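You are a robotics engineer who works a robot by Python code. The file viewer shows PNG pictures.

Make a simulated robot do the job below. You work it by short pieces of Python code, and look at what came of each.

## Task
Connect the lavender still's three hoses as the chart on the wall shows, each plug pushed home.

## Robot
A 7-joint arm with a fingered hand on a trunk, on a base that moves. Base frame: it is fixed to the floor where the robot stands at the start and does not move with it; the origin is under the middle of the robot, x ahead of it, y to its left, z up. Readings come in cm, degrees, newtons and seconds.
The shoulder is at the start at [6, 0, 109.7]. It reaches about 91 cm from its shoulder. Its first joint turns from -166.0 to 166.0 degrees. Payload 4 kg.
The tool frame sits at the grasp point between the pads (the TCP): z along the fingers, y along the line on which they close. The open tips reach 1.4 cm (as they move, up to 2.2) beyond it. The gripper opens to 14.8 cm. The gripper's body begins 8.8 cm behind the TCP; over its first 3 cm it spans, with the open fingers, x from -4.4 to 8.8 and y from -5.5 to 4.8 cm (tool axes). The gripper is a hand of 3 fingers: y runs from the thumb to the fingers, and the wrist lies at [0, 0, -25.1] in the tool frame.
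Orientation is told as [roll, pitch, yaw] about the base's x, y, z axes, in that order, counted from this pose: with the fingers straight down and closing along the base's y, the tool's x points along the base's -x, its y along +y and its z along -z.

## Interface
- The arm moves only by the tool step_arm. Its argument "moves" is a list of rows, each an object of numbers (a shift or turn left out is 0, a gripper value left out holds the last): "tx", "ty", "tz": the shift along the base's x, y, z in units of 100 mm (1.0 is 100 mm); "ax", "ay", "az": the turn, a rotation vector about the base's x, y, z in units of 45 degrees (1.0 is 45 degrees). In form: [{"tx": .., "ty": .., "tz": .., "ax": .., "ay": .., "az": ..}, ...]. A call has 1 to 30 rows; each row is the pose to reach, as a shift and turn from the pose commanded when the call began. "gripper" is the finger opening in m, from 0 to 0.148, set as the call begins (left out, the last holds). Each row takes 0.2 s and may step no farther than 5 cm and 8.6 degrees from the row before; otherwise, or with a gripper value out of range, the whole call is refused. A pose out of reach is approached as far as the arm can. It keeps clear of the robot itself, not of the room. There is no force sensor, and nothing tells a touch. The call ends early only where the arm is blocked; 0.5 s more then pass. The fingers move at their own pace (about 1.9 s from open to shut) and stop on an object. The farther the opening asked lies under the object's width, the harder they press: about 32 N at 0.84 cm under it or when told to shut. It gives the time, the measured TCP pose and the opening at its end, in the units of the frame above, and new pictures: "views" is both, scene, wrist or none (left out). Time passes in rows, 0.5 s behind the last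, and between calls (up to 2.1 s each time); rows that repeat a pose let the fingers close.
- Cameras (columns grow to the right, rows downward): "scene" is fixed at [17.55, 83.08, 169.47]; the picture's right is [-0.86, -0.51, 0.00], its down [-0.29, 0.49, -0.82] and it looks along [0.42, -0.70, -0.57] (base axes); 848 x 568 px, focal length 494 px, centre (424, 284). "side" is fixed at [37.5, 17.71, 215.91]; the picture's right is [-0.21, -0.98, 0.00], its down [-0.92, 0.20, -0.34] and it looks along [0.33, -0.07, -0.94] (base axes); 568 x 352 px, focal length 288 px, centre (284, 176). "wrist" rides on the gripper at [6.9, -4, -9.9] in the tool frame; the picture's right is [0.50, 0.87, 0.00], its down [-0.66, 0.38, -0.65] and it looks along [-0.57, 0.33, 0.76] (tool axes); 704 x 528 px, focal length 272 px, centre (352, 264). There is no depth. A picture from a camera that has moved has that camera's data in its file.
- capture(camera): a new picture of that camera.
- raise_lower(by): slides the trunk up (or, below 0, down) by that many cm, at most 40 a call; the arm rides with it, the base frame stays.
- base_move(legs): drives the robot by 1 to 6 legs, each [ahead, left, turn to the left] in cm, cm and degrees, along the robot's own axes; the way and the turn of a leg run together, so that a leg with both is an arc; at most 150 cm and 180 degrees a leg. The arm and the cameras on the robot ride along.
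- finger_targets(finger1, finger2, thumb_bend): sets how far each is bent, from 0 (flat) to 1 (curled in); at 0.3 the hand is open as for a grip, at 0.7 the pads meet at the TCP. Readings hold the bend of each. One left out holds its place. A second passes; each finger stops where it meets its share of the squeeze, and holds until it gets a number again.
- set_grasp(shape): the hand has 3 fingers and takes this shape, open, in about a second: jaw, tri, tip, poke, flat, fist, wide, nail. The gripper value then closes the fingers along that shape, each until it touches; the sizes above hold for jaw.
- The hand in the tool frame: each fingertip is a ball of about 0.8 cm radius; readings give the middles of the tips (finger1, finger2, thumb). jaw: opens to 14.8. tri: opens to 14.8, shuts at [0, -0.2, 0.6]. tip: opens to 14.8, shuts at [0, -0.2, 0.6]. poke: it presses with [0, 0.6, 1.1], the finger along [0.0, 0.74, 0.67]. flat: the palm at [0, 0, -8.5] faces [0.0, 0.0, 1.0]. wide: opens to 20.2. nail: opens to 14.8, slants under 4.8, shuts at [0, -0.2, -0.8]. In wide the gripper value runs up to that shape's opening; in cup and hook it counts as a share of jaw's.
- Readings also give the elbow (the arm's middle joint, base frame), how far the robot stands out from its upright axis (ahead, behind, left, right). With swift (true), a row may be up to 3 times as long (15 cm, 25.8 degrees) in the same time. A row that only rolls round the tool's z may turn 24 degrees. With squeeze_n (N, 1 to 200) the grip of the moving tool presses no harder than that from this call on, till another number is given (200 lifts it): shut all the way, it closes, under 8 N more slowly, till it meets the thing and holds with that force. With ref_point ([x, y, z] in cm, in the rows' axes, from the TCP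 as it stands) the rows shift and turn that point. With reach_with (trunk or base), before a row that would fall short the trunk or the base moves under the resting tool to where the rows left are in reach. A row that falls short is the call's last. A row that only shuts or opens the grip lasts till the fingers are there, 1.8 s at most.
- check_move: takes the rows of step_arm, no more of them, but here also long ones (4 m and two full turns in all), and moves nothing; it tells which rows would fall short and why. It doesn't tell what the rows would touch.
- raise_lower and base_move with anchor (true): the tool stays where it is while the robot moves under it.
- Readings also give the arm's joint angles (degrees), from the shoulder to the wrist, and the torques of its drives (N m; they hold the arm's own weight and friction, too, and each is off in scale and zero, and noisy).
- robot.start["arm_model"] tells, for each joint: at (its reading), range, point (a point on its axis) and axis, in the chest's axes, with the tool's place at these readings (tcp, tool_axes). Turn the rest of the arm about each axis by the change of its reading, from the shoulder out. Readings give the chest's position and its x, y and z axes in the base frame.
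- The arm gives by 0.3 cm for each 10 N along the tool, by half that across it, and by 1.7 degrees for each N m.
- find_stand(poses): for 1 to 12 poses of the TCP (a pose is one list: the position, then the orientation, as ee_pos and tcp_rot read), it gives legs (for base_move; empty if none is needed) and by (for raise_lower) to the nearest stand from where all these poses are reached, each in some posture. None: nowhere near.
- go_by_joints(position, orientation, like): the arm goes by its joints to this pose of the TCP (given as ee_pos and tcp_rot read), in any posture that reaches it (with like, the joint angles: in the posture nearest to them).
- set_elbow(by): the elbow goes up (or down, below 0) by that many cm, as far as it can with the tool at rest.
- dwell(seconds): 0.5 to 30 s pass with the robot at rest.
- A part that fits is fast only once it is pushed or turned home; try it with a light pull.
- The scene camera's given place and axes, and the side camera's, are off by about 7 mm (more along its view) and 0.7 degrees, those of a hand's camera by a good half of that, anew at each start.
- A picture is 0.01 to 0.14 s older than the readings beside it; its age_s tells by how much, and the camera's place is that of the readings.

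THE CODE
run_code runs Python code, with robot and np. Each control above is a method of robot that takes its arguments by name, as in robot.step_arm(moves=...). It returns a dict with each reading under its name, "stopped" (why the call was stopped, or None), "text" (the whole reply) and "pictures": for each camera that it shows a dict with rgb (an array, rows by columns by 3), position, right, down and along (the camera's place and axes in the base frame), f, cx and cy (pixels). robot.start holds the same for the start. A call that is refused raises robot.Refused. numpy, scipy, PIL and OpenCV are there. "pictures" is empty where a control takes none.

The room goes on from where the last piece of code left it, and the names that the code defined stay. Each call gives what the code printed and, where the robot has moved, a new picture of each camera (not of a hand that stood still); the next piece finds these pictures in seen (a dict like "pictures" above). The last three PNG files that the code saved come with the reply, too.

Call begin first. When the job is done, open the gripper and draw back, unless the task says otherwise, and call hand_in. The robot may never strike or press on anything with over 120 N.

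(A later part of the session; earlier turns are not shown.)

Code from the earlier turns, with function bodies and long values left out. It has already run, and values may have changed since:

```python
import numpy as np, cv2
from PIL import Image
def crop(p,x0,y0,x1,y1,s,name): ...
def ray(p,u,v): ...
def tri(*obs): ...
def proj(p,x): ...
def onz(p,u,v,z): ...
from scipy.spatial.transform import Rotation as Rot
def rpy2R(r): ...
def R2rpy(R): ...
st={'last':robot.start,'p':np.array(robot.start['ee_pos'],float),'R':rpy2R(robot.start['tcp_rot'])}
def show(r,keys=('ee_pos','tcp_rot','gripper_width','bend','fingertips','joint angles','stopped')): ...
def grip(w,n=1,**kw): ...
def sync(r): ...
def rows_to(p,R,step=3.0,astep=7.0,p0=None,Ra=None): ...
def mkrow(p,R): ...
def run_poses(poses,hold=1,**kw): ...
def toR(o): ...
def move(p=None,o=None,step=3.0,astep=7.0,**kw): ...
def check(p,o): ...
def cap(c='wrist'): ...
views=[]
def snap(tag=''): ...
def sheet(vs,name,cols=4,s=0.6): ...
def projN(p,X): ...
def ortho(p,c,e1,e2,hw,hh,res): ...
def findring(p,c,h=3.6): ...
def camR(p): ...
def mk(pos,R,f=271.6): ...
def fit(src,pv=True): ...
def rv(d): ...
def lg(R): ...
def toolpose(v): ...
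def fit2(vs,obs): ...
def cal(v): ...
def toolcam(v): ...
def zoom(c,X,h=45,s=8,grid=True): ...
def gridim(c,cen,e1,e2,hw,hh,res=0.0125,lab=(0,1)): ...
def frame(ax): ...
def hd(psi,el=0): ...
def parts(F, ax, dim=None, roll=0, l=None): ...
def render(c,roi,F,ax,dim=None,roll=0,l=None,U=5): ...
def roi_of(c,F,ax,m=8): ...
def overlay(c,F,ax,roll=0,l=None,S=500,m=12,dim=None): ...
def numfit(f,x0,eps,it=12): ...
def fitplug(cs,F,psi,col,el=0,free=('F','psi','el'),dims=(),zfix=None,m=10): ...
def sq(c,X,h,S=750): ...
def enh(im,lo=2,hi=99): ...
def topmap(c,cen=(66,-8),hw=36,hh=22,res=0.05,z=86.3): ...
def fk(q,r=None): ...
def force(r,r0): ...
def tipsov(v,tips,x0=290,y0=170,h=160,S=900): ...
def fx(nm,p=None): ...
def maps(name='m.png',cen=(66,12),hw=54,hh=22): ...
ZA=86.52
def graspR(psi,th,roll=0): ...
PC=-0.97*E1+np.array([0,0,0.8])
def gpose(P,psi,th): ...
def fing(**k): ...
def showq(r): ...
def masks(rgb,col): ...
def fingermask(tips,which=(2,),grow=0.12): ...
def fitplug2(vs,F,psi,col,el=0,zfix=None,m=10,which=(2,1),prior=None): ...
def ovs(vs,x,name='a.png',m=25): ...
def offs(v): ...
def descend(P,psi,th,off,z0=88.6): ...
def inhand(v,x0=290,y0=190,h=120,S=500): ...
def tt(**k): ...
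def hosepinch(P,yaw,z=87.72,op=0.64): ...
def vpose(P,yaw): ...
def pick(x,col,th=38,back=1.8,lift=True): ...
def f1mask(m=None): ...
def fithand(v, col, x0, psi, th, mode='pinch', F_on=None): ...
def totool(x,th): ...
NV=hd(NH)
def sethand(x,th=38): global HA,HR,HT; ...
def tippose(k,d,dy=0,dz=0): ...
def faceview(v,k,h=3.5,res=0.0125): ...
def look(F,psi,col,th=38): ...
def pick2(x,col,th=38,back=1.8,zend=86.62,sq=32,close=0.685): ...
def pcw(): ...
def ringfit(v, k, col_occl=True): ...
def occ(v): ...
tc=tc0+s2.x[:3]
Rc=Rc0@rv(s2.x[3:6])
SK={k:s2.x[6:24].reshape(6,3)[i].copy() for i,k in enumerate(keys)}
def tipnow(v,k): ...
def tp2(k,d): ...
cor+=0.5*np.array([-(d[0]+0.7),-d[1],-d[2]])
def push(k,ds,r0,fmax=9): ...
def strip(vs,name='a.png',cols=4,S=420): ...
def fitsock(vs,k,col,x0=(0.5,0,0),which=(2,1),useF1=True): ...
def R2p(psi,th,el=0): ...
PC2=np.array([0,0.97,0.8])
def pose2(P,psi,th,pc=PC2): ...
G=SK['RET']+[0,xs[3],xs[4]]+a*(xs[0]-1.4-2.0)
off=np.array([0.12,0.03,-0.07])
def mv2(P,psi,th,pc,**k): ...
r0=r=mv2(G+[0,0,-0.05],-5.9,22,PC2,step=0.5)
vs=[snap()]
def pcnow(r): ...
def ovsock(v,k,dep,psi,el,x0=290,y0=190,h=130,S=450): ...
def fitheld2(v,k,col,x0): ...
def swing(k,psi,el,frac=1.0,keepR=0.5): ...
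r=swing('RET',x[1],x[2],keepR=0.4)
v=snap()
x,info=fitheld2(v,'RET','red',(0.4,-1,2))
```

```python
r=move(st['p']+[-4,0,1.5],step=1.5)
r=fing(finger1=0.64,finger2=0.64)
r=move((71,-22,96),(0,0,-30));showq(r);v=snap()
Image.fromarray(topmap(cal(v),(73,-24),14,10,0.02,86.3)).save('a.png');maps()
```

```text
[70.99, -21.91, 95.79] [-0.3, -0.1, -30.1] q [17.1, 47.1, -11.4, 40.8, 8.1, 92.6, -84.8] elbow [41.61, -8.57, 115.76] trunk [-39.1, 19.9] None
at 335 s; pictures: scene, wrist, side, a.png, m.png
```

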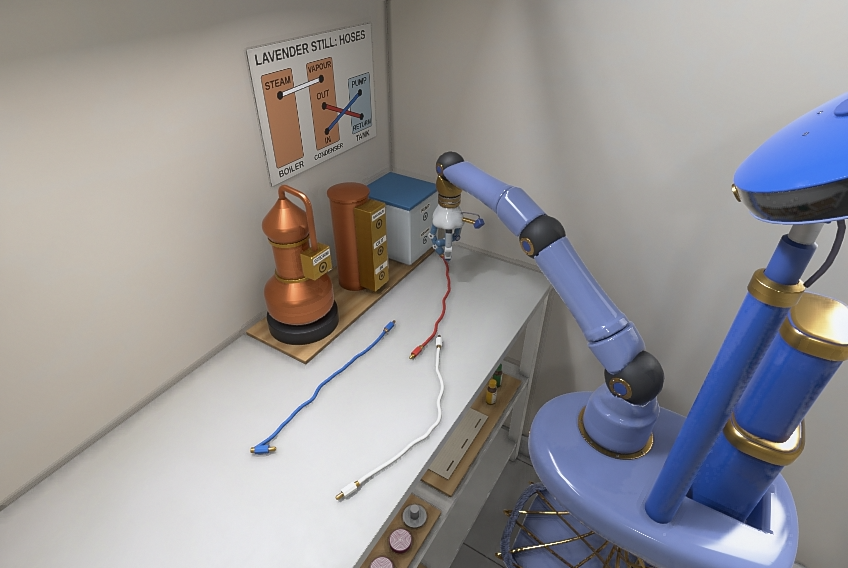

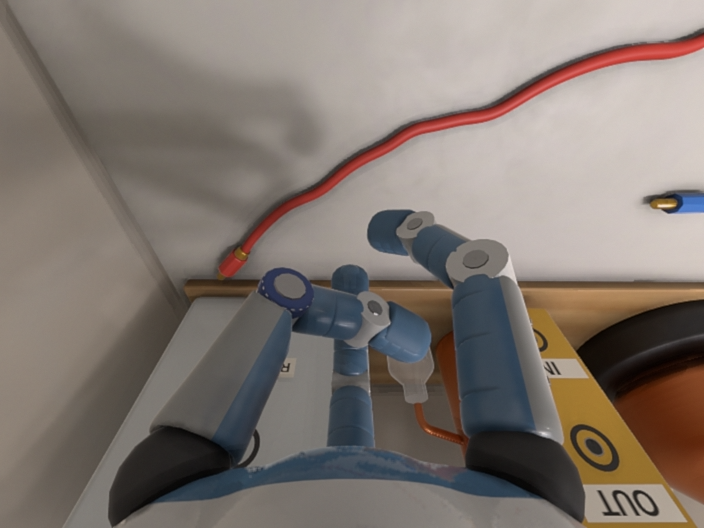

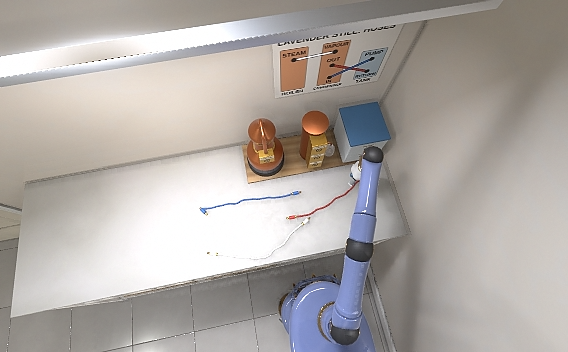

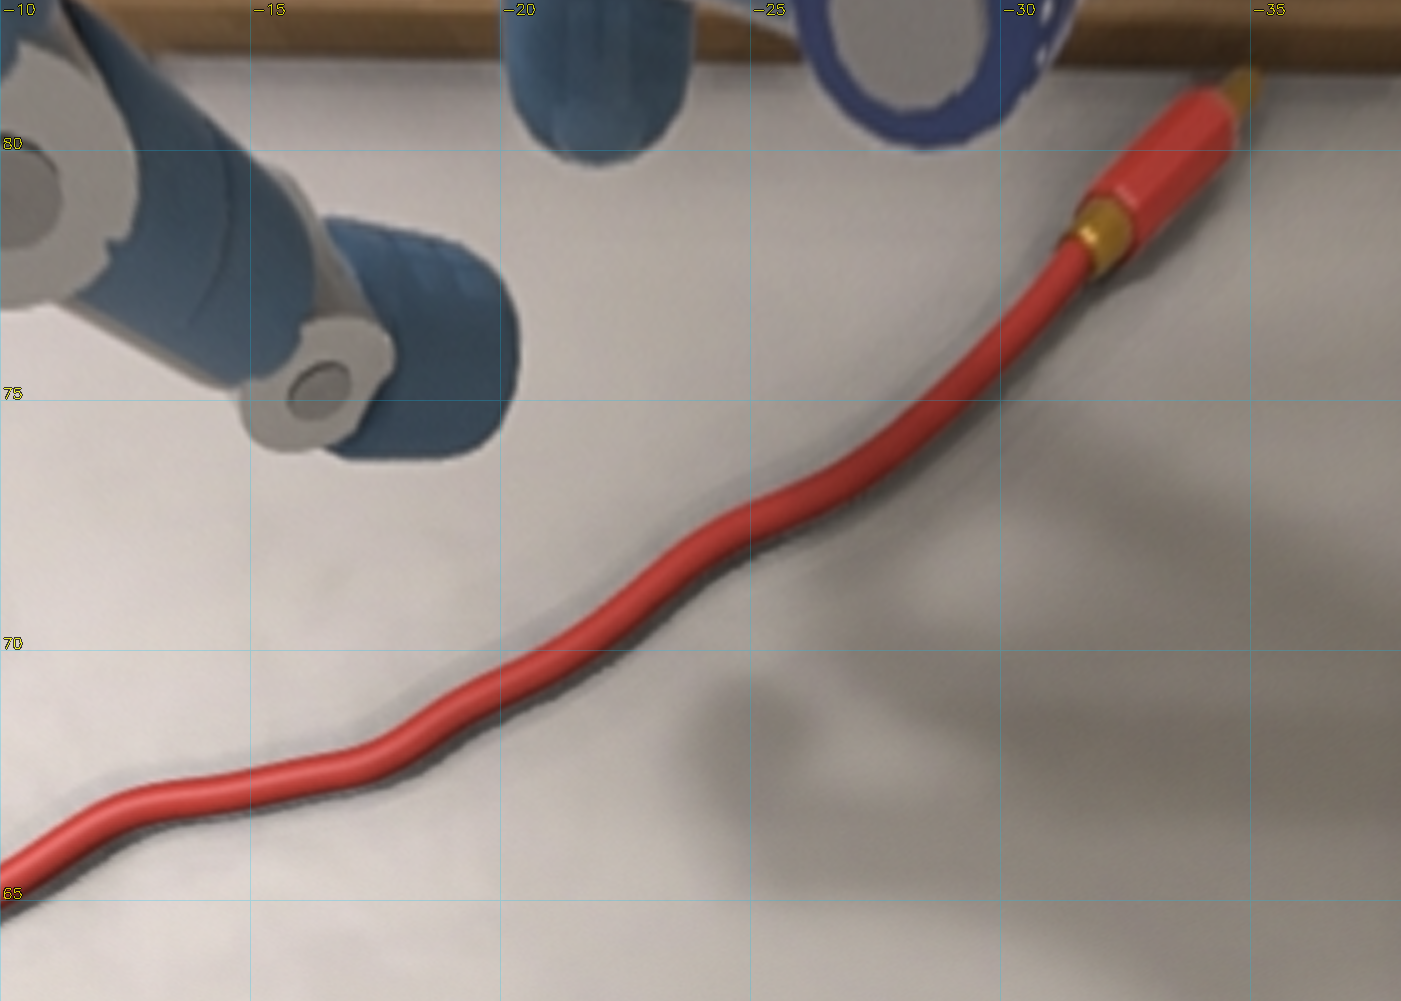

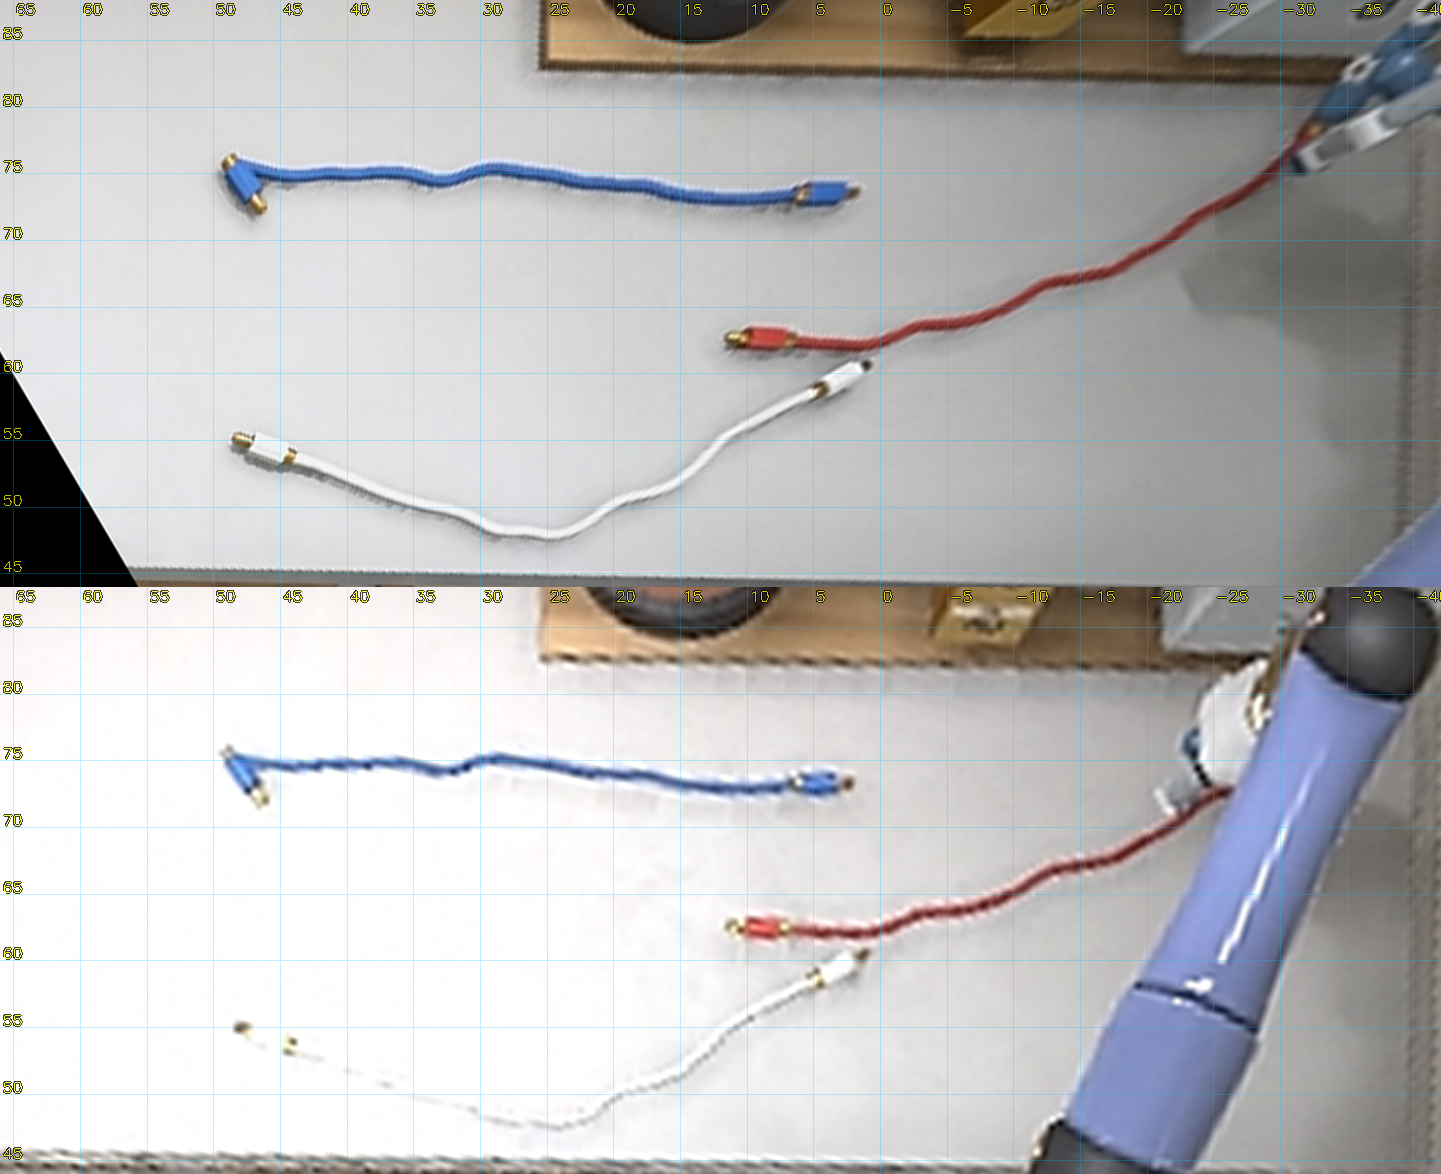

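```python
hosepinch((70.95,-22.75),36)
r=move(st['p']+[0,0,0.5],step=0.5);r=move(st['p']+[-7,5.5,0],step=1);r=move(st['p']+[0,0,-0.4],step=1)
r=fing(finger1=0.64,finger2=0.64);r=move(st['p']+[0,0,7],step=2)
r=move((56,36,95),(0,0,-20));v=snap();showq(r)
Image.fromarray(topmap(cal(v),(54,38),12,8,0.02,86.2)).save('a.png');maps()
```

```text
[[0.97, 0.51, 0.65], [-1.02, 0.5, 0.66]] [ 0.13 -0.24 -0.29]
[56.21, 36.17, 94.85] [-0.2, -0.3, -20.0] q [-38.6, 33.3, 6.4, 66.6, -4.0, 80.3, -25.5] elbow [32.75, 13.94, 121.65] trunk [-39.1, 19.9] None
at 353 s; pictures: scene, wrist, side, a.png, m.png
```

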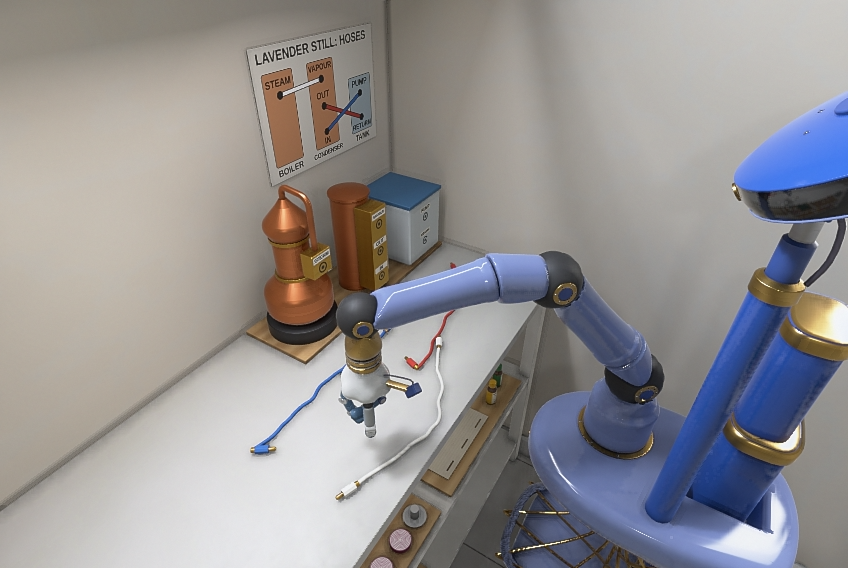

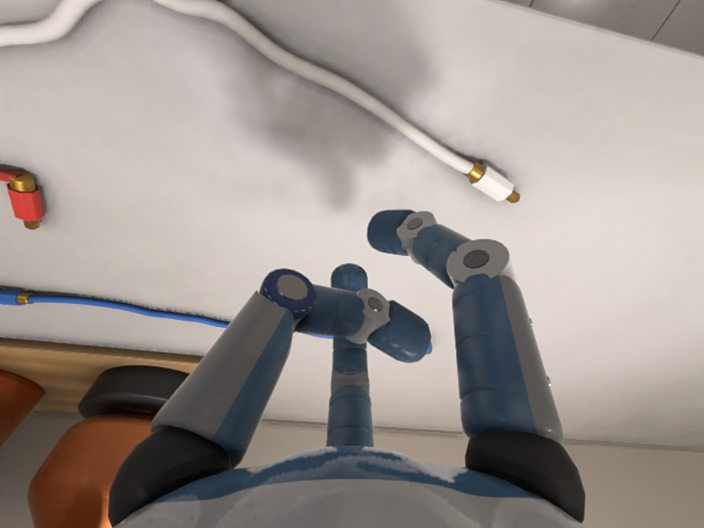

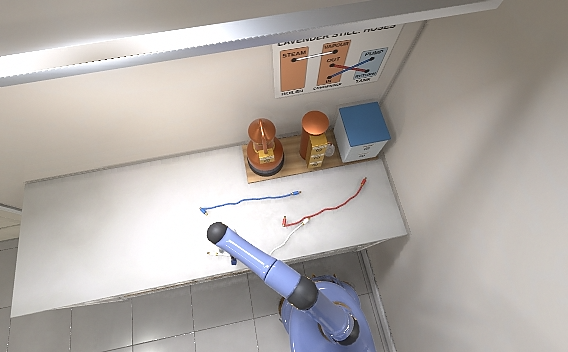

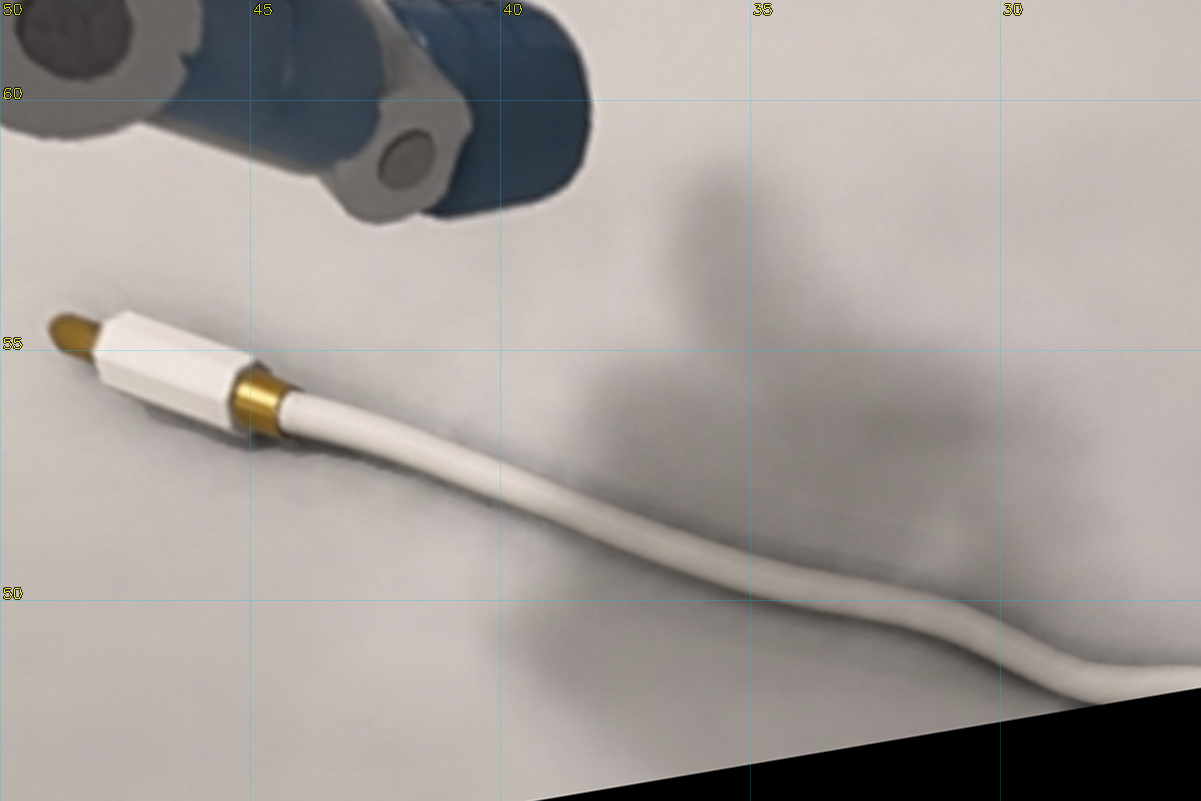

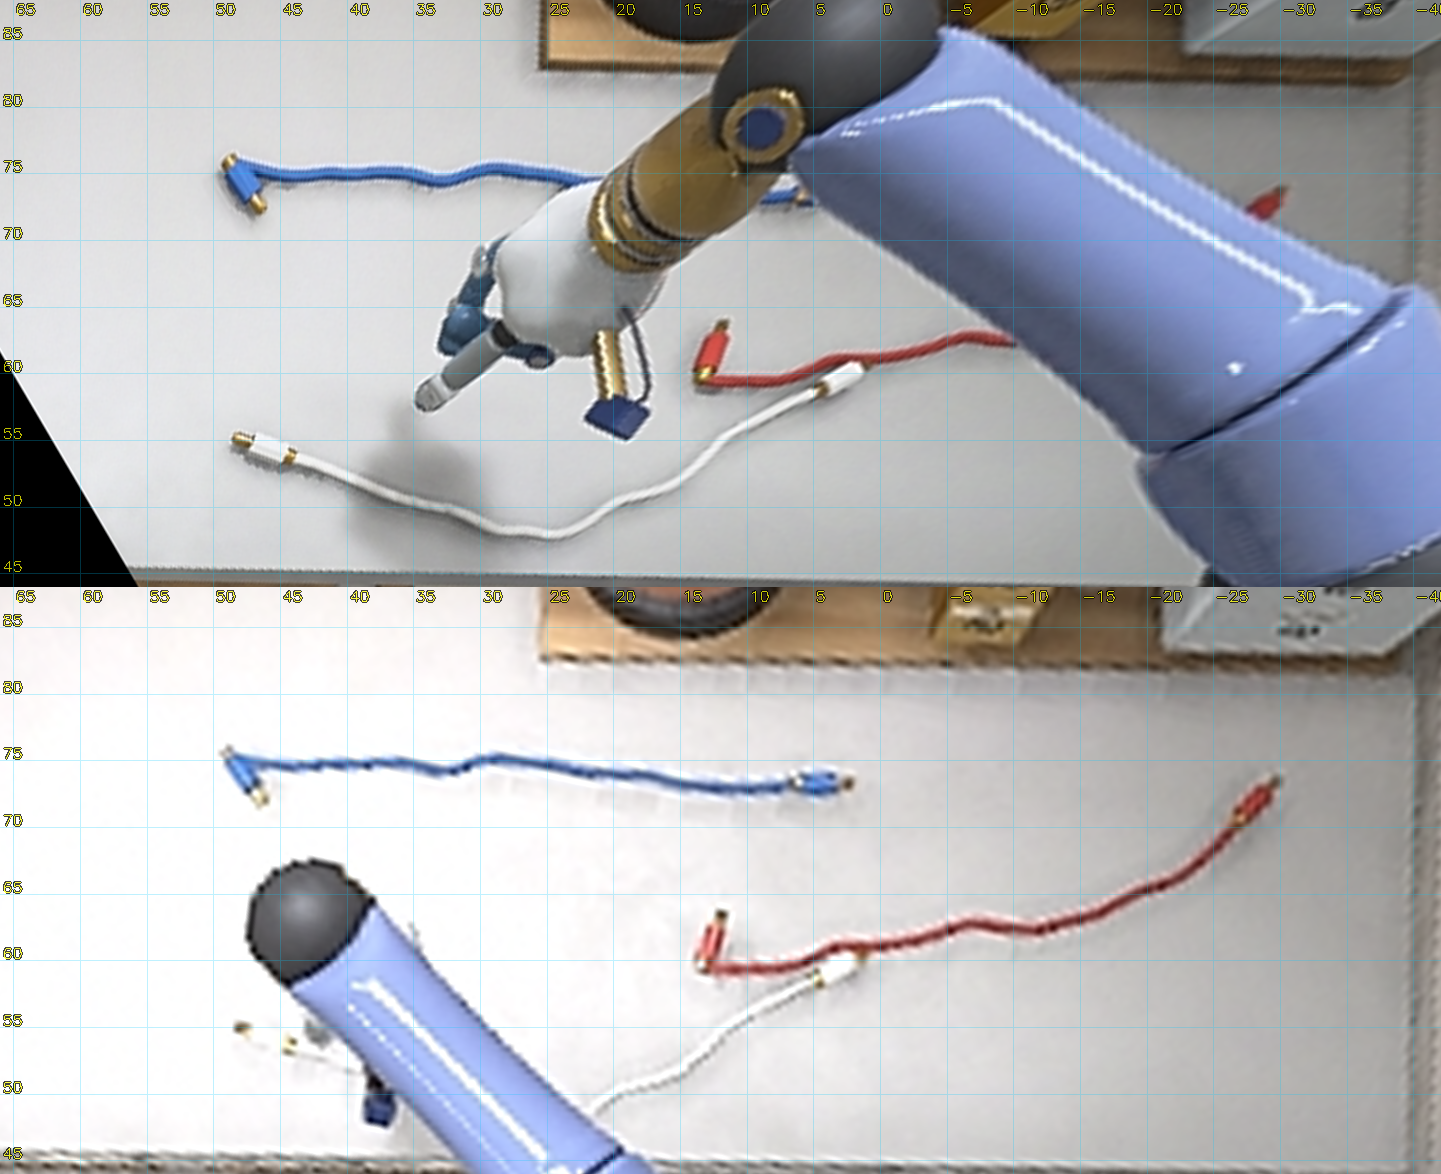

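```python
hosepinch((52.35,40),-24)
r=move(st['p']+[0,0,1.0],step=0.5);r=move((56,57,89),(20,-5,-15),step=1.2);showq(r);r=move(st['p']+[0,0,-0.7],step=1)
r=fing(finger1=0.64,finger2=0.64);r=move(st['p']+[0,-2,8],step=2)
r=move((62,-10,98),(0,0,-60));tt(thumb_bend=0.55,finger1=0.6,finger2=0.612);tt(thumb_bend=0.612);tt(finger1=0.825)
r=move((64,-16,97),(0,0,-140));showq(r)
x,v=look((72.7,-28.9,ZA),-43,'red');ovs([v],x);maps()
```

```text
[[1.0, 0.51, 0.73], [-0.86, 0.39, 0.69]] [-0.42 -0.63 -0.56]
[56.14, 57.03, 88.92] [19.4, -5.1, -15.1] q [-50.2, 51.8, 10.0, 47.2, -6.6, 61.4, -18.9] elbow [34.14, 22.3, 113.54] trunk [-39.1, 19.9] None
{'thumb_bend': 0.55, 'finger1': 0.6, 'finger2': 0.612} [0.6, 0.61, 0.68] [[2.2, 1.38, 0.57], [-2.11, 1.17, 0.6], [-0.09, -0.21, -0.92]]
{'thumb_bend': 0.612} [0.6, 0.61, 0.62] [[2.2, 1.38, 0.57], [-2.11, 1.17, 0.6], [-0.04, -2.41, 0.61]]
{'finger1': 0.825} [0.81, 0.61, 0.62] [[-0.71, -0.52, -1.03], [-2.11, 1.17, 0.6], [-0.04, -2.41, 0.61]]
[64.19, -15.98, 96.84] [-0.1, -0.2, -140.3] q [-0.1, 28.7, -28.2, 73.8, 13.2, 80.8, 22.8] elbow [34.88, -1.94, 123.9] trunk [-39.1, 19.9] None
look [ 72.73 -28.86  86.52 -43.13  -0.04] 10.88322695335194
at 383 s; pictures: scene, wrist, side, a.png, m.png
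```

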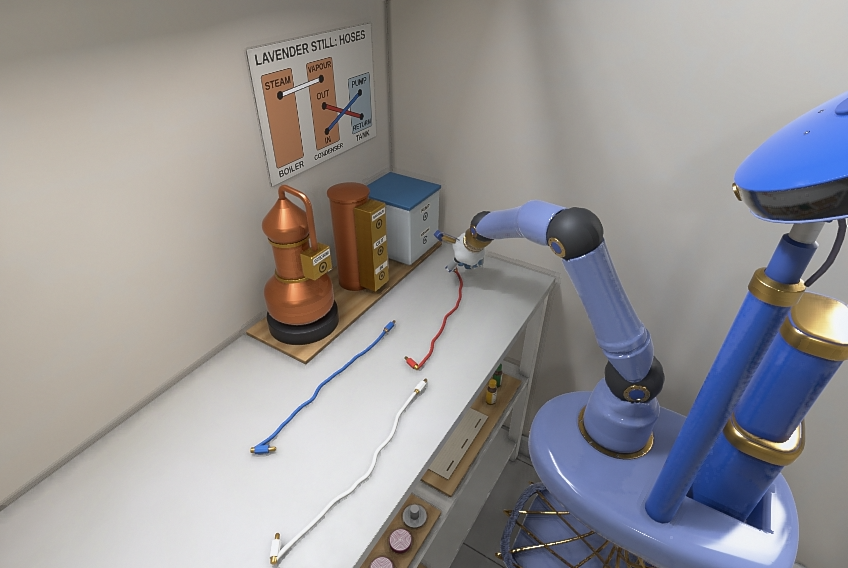

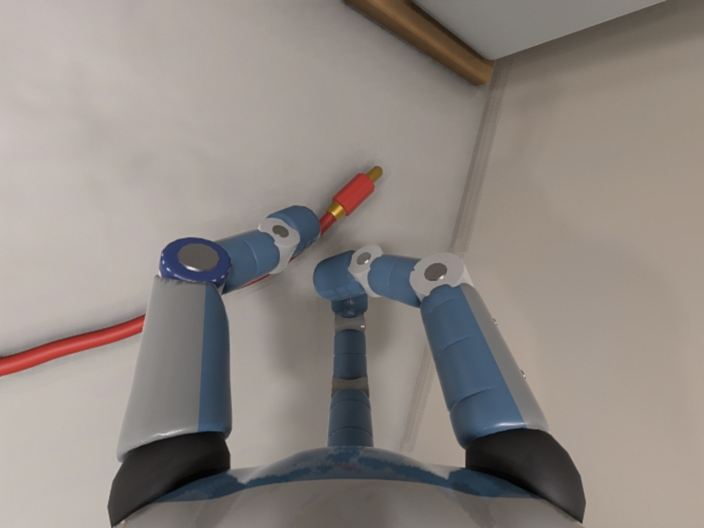

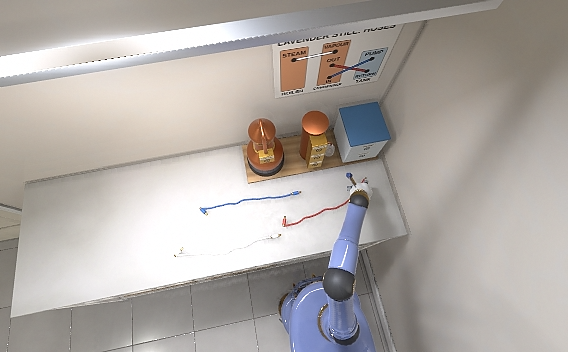

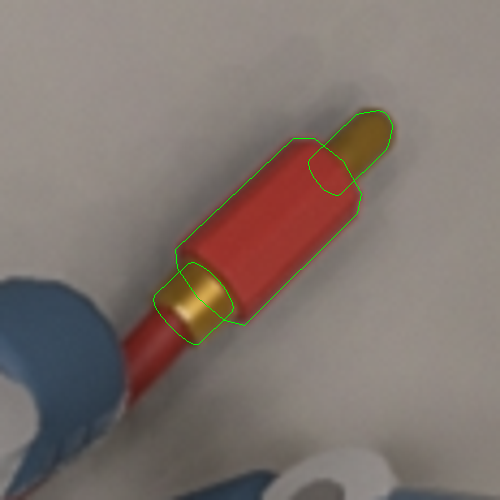

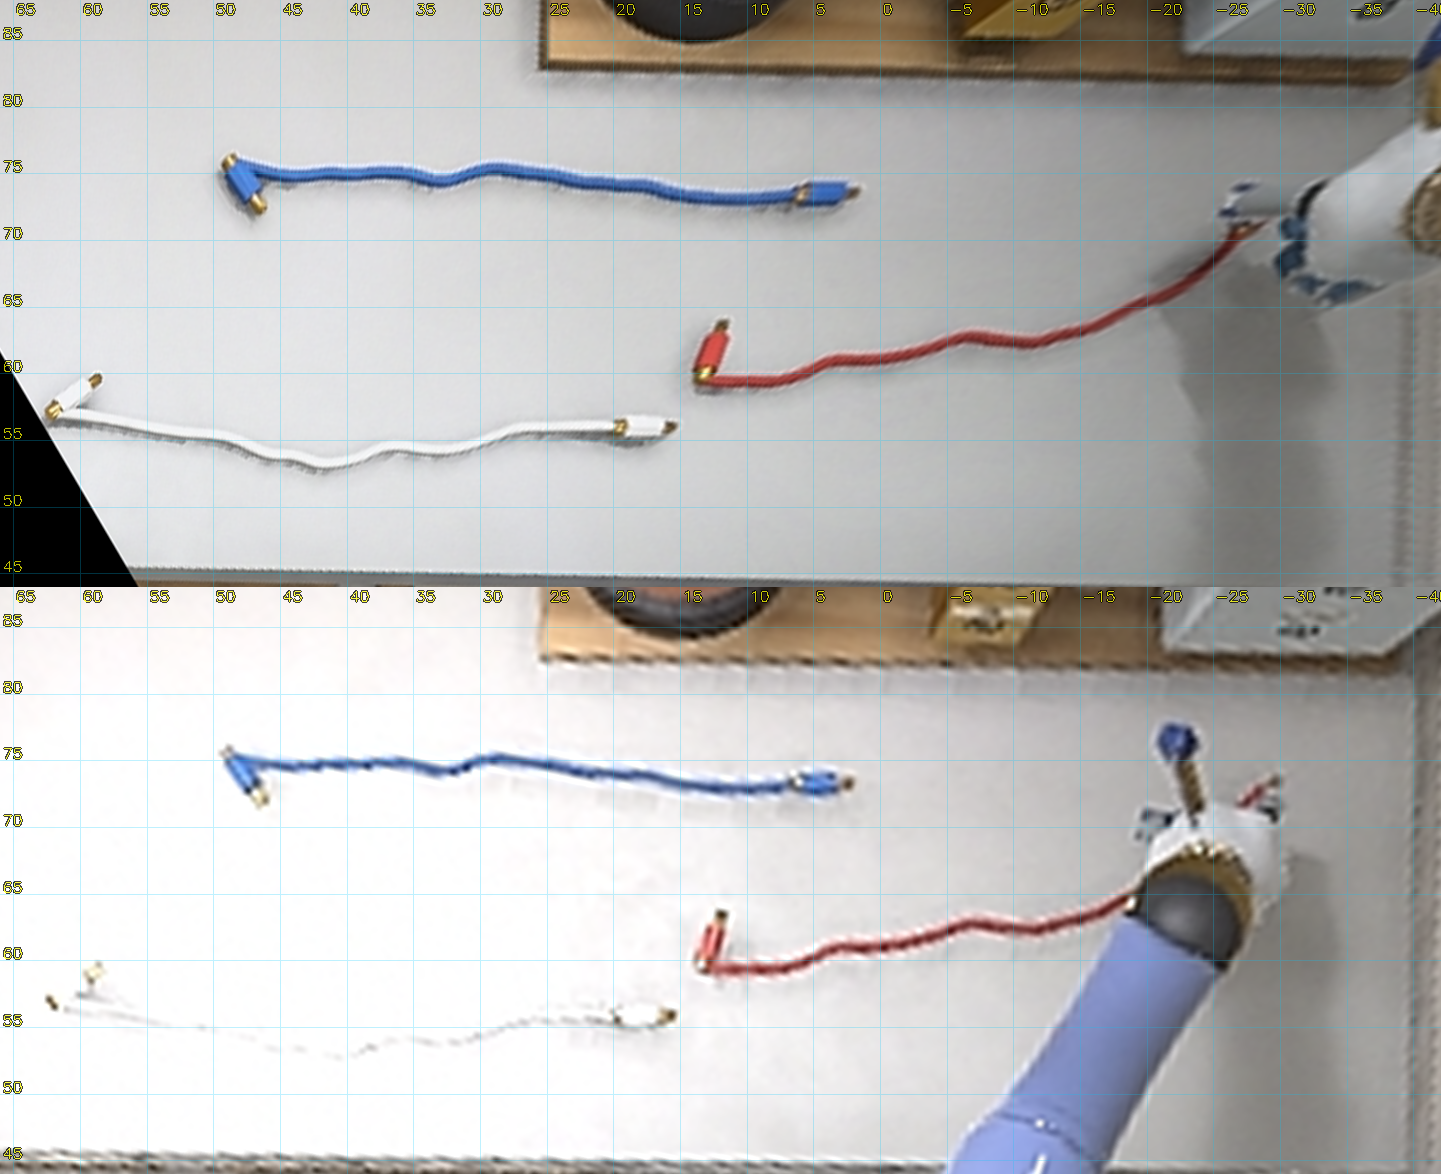

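```python
TH=33
def pick3(x,col,th=TH,back=1.7,zend=86.7,sq=22,ct=0.672,cf=0.68):
    psi=x[3];P=x[:3]-back*hd(psi)
    r=move(*gpose((P[0],P[1],89.3),psi,th),step=1.5);v=snap();off=offs(v)
    x2,e,sd=fitplug2([v],x[:3],psi,col,zfix=ZA);print('refit',x2,round(e),'off',off)
    if col!='white' and np.linalg.norm(x2[:2]-x[:2])<0.4: P=(x2[:3]+x[:3])/2-back*hd(psi)
    def go(z,hold=1): return move(gpose((P[0],P[1],z),psi,th)[0]-off,step=0.8,hold=hold)
    r0=go(88.0);r0=go(87.4);r=go(87.05);print(force(r,r0));v0=snap()
    r=fing(thumb_bend=0.643,finger2=0.643);print(r['fingertips'])
    for z in np.arange(86.9,zend-0.01,-0.1):
        r=go(z);F=force(r,r0);print(round(z,2),np.array(r['ee_pos'])+st['R']@PC,F,r['fingertips'])
        if F[2]<-4.5: break
    v1=snap();robot.step_arm(moves=[{'tx':0}],squeeze_n=sq)
    r=fing(thumb_bend=ct,finger2=cf);print(r['bend'],r['fingertips'],force(r,r0));v2=snap()
    r=move(st['p']+[0,0,1.2],step=0.4);print(r['bend'],r['fingertips']);v3=snap()
    r=robot.dwell(seconds=4);st['last']=r;print(r['bend'],r['fingertips']);v4=snap()
    vs=[v0,v1,v2,v3,v4]
    xh,e,sd,c,mid,dl=fithand(v4,col,[2.0,-0.2,-0.2,0,0],0,th,'pinch');print('hand',xh,round(e,1),'mid',mid,'dl',dl,'tips above axis',mid[2]-xh[2]+np.tan(np.radians(xh[4]))*(xh[0]-mid[0]))
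    ims=[inhand(v,280,180,130,450) for v in vs]+[overlay(c,xh[:3],hd(xh[3],xh[4]),S=450)];Image.fromarray(np.vstack([np.hstack(ims[:3]),np.hstack(ims[3:])])).save('a.png')
    return xh,vs
xh,pv=pick3(x,'red')
```

```text
refit [ 72.58 -28.72  86.52 -41.9    0.01] 138 off [ 0.21  0.11 -0.18]
[-0.7   1.   -0.05]
[[-0.9, -0.51, -1.16], [-1.61, 1.08, 0.68], [-0.09, -2.06, 0.63]]
86.9 [ 71.27 -27.59  87.05] [-0.07  0.61 -0.66] [[-0.9, -0.51, -1.16], [-1.61, 1.08, 0.68], [-0.09, -2.06, 0.63]]
86.8 [ 71.28 -27.59  87.  ] [ 0.87  0.02 -1.34] [[-0.9, -0.51, -1.16], [-1.61, 1.08, 0.68], [-0.09, -2.06, 0.63]]
86.7 [ 71.27 -27.64  86.83] [-0.51  0.92  0.12] [[-0.9, -0.51, -1.16], [-1.61, 1.08, 0.68], [0.02, -1.81, 0.56]]
[0.82, 0.68, 0.64] [[-0.9, -0.51, -1.16], [-1.16, 0.28, 0.65], [0.06, -1.95, 0.66]] [-1.09  2.16 -1.59]
[0.82, 0.69, 0.63] [[-0.9, -0.51, -1.16], [-1.09, 0.1, 0.55], [-0.06, -2.18, 0.65]]
[0.82, 0.69, 0.63] [[-0.9, -0.51, -1.16], [-1.09, 0.1, 0.55], [-0.06, -2.18, 0.65]]
hand [ 1.49  0.66 -0.02  1.57 -0.3 ] 3.1 mid [-0.15  0.61  0.14] dl [-0.15  2.49 -0.22] tips above axis 0.15049441212941914
at 396 s; pictures: scene, wrist, side, a.png
```

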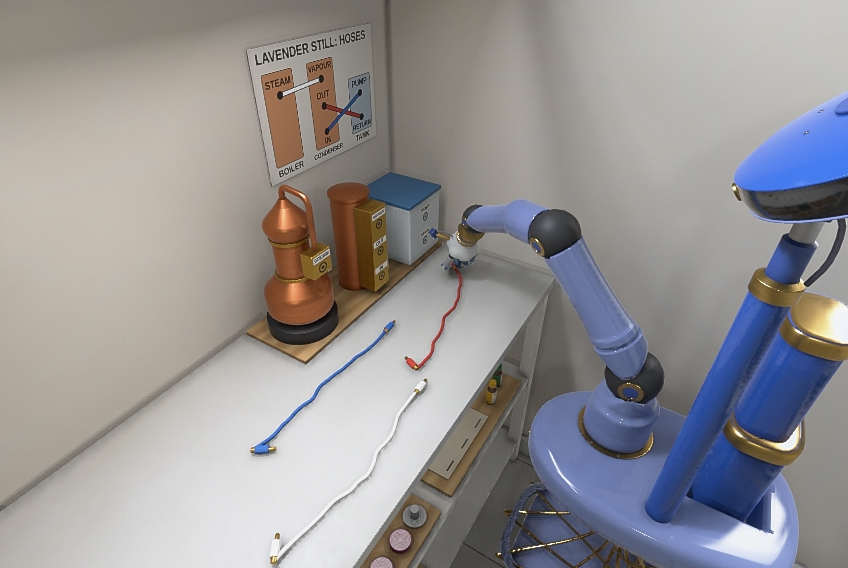

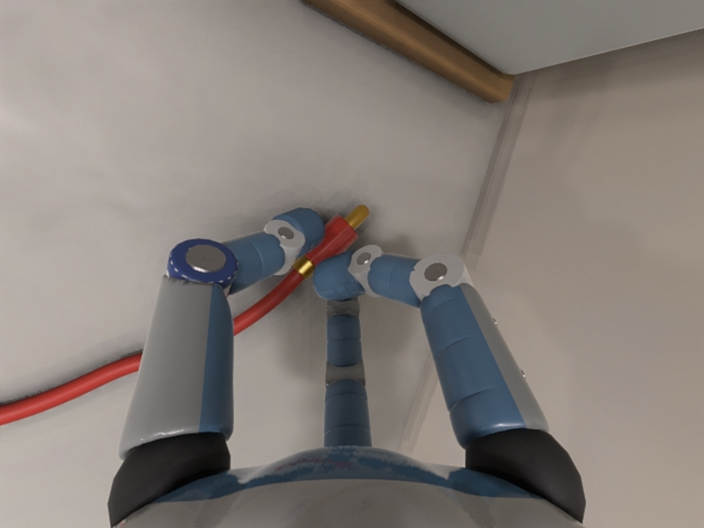

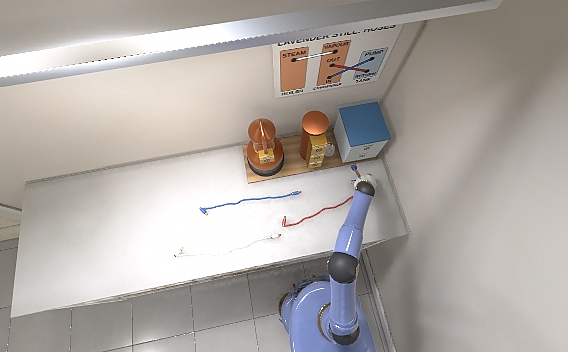

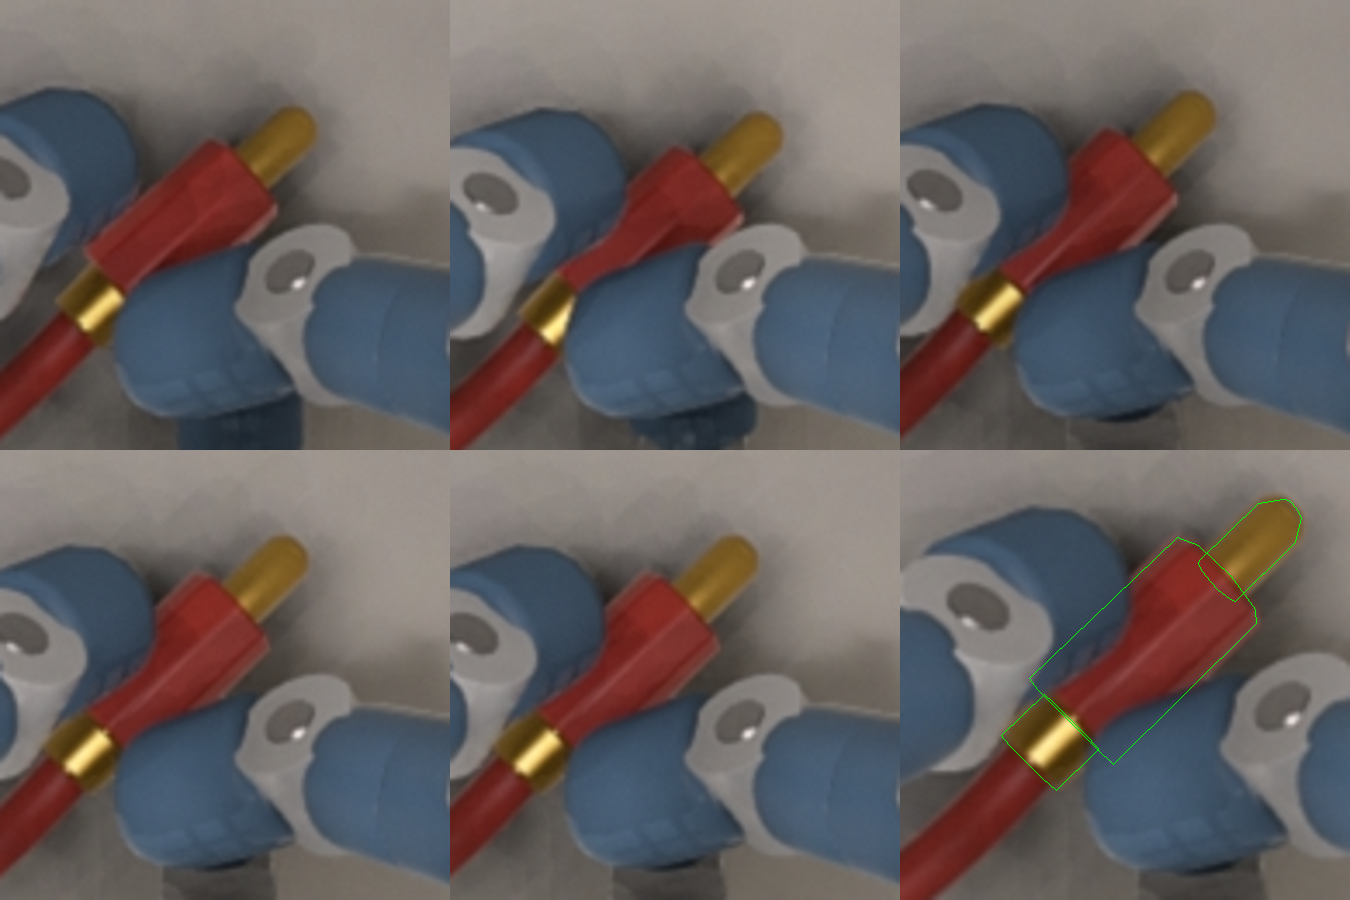

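```python
def fithand(v,col,x0,psi,th,mode='pinch',F_on=None):
    R=graspR(0,th);tp=-R@PC;c=mk(tp+R@tc,R@Rc);c['rgb']=v['rgb']
    T=np.array(v['tips']);t2=tp+R@T[1];t3=tp+R@T[2];mid=(t2+t3)/2
    roi=(285,190,400,290);w=1.0-np.maximum(fingermask(v['tips'],(2,),0.08),f1mask())[roi[1]:roi[3],roi[0]:roi[2]]
    b,bd=[None if q is None else cv2.GaussianBlur(q,(0,0),0.6) for q in masks(v['rgb'][roi[1]:roi[3],roi[0]:roi[2]],col)]
    x=np.array(x0,float)
    for rad in (21,7):
        w2=w*cv2.dilate((render(c,roi,x[:3],hd(x[3],x[4]))[...,:2].sum(-1)>0.3).astype(np.uint8),np.ones((rad,rad),np.uint8))
        def f(x):
            a=hd(x[3],x[4]);im=render(c,roi,x[:3],a);out=[((im[...,0]-b)*w2).ravel()]
            if bd is not None: out.append(((im[...,1]-bd)*w2*(1-im[...,2])*(1-cv2.dilate(im[...,2],np.ones((7,7))))).ravel()*0.8)
            q=x[:3]+a*(mid[0]-x[0])/a[0]
            if mode=='pinch': out.append([(q[1]-mid[1])/0.06*2,x[4]/3*2,(mid[2]-q[2]-0.3)/0.15*2])
            elif mode=='free': out.append([x[4]/10*2])
            return np.concatenate(out)
        x,e,sd=numfit(f,x,[.03]*3+[1,1.5],12)
    return x,e,sd,c,mid,t3-t2
def approach(k,col,xh,th=TH,d0=-7.0,via=()):
    global cor
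    sethand(xh,th)
    for q in via: r=move(*q,step=1.0,astep=4)
    r=move(*tippose(k,d0),step=1.0,astep=4);showq(r);v=snap()
    x,e,sd,c,mid,dl=fithand(v,col,xh,0,th);print('hand',x,round(e,1),'was',xh,'tips',r['fingertips'])
    Image.fromarray(overlay(c,x[:3],hd(x[3],x[4]),S=600,m=25)).save('b.png')
    return x,v
def lineup(k,x,th=TH):
    global cor,r0
    sethand(x,th);cor=np.zeros(3);ds=[]
    for dd in (-3,-2.0,-1.3,-0.8):
        r=move(*tp2(k,dd),step=1.0);v=snap();d,mx,a=tipnow(v,k);print(dd,d,mx)
        ds.append(cor+np.array([-(d[0]-dd),-d[1],-d[2]]));cor=np.mean(ds[-3:],0)
    r0=r=move(*tp2(k,-0.3),step=0.5);v=snap();d,mx,a=tipnow(v,k);print(d,mx,a,'cor',cor)
    Image.fromarray(np.hstack([inhand(v,310,170,90,561),faceview(v,k,2.5,0.00892)[:561]])).save('a.png');return v
xh2,v=approach('RET','red',xh)
if np.linalg.norm(xh2[:3]-xh[:3])<0.4: v=lineup('RET',xh2)
```

```text
[73.07, -29.35, 93.69] [18.3, 28.2, -147.6] q [27.5, 31.1, -9.0, 79.8, 31.6, 44.3, 10.0] elbow [33.75, -10.03, 122.75] trunk [-39.1, 19.9] None
hand [ 1.51  0.58 -0.11  0.19  0.29] 19.1 was [ 1.49  0.66 -0.02  1.57 -0.3 ] tips [[-0.9, -0.51, -1.16], [-1.09, 0.1, 0.55], [-0.06, -2.18, 0.65]]
-3 [-2.88  0.05 -0.18] 0.89
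-2.0 [-2.1   0.08  0.07] 0.9
-1.3 [-1.33 -0.07  0.07] 0.89
-0.8 [-0.76 -0.04 -0.27] 0.85
[-0.22  0.06  0.22] 0.87 [ 1.   -0.01 -0.  ] cor [-0.06 -0.06  0.19]
at 405 s; pictures: scene, wrist, side, b.png, a.png
```

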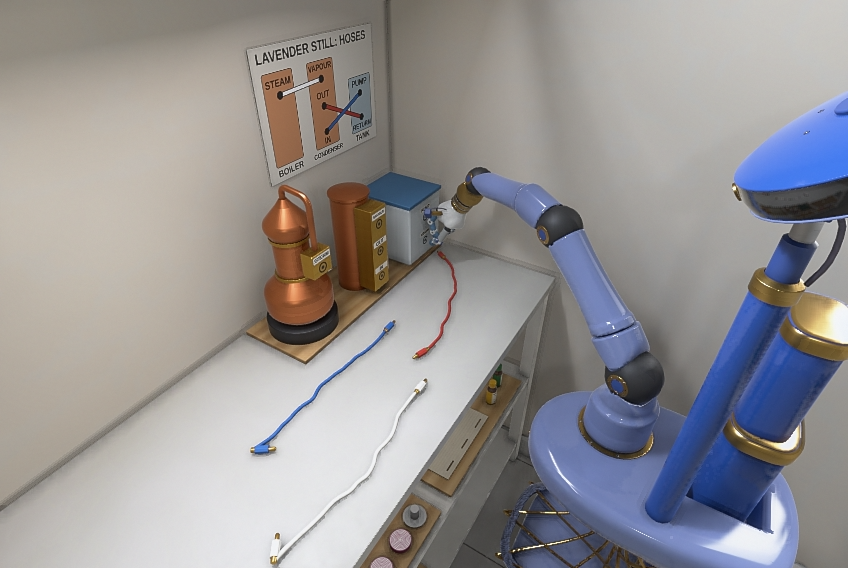

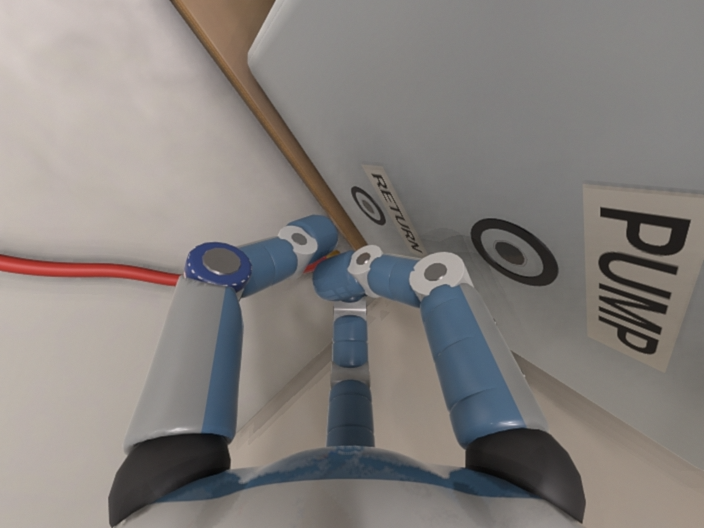

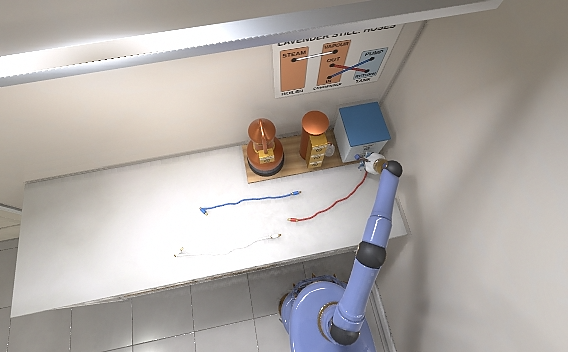

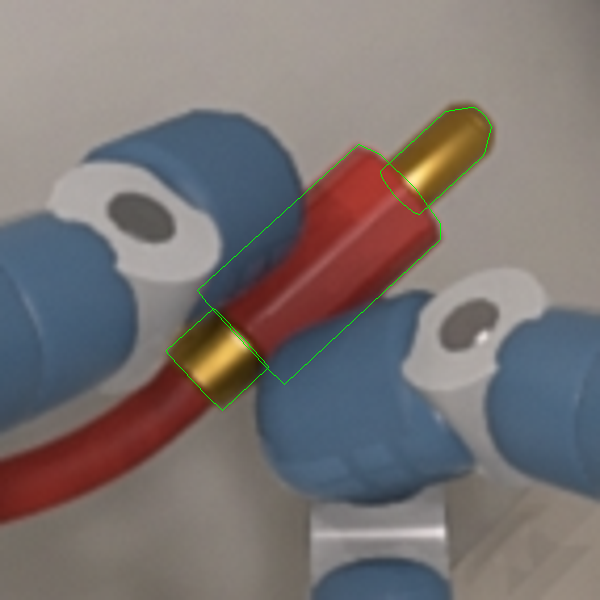

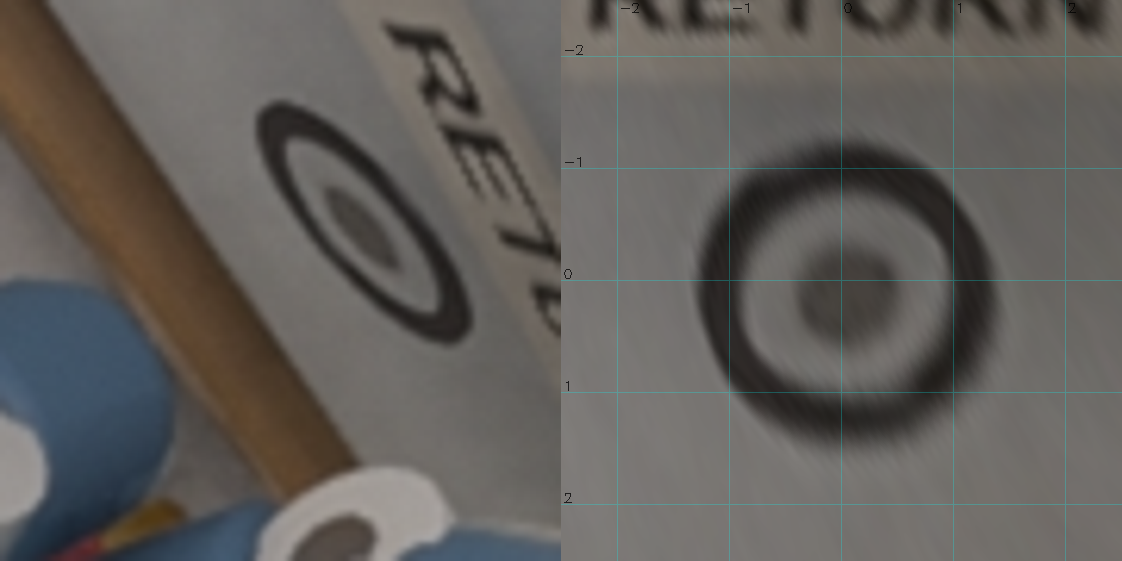

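```python
vs=views[-7:]
for v in vs: print(v['tips'],v['ee'])
ims=[inhand(v,280,180,130,450) for v in vs]+[np.zeros((450,450,3),np.uint8)]
Image.fromarray(np.vstack([np.hstack(ims[:4]),np.hstack(ims[4:])])).save('a.png')
```

```text
[[-0.9, -0.51, -1.16], [-1.09, 0.1, 0.55], [-0.06, -2.18, 0.65]] [ 71.49 -27.78  89.1 ]
[[-0.9, -0.51, -1.16], [-1.09, 0.1, 0.55], [-0.06, -2.18, 0.65]] [ 73.07 -29.35  93.69]
[[-0.9, -0.51, -1.16], [-1.09, 0.1, 0.55], [-0.05, -2.26, 0.72]] [ 77.02 -29.31  93.72]
[[-0.9, -0.51, -1.16], [-0.96, 0.61, 0.59], [-0.05, -1.81, 0.53]] [ 77.87 -29.34  93.94]
[[-0.9, -0.51, -1.16], [-0.99, 0.57, 0.5], [0.0, -1.41, 0.54]] [ 78.54 -29.67  94.11]
[[-0.9, -0.51, -1.16], [-0.99, 0.57, 0.5], [0.0, -1.41, 0.54]] [ 79.18 -29.4   93.84]
[[-0.9, -0.51, -1.16], [-0.99, 0.57, 0.5], [0.0, -1.41, 0.54]] [ 79.72 -29.43  93.96]
at 405 s; pictures: a.png
```

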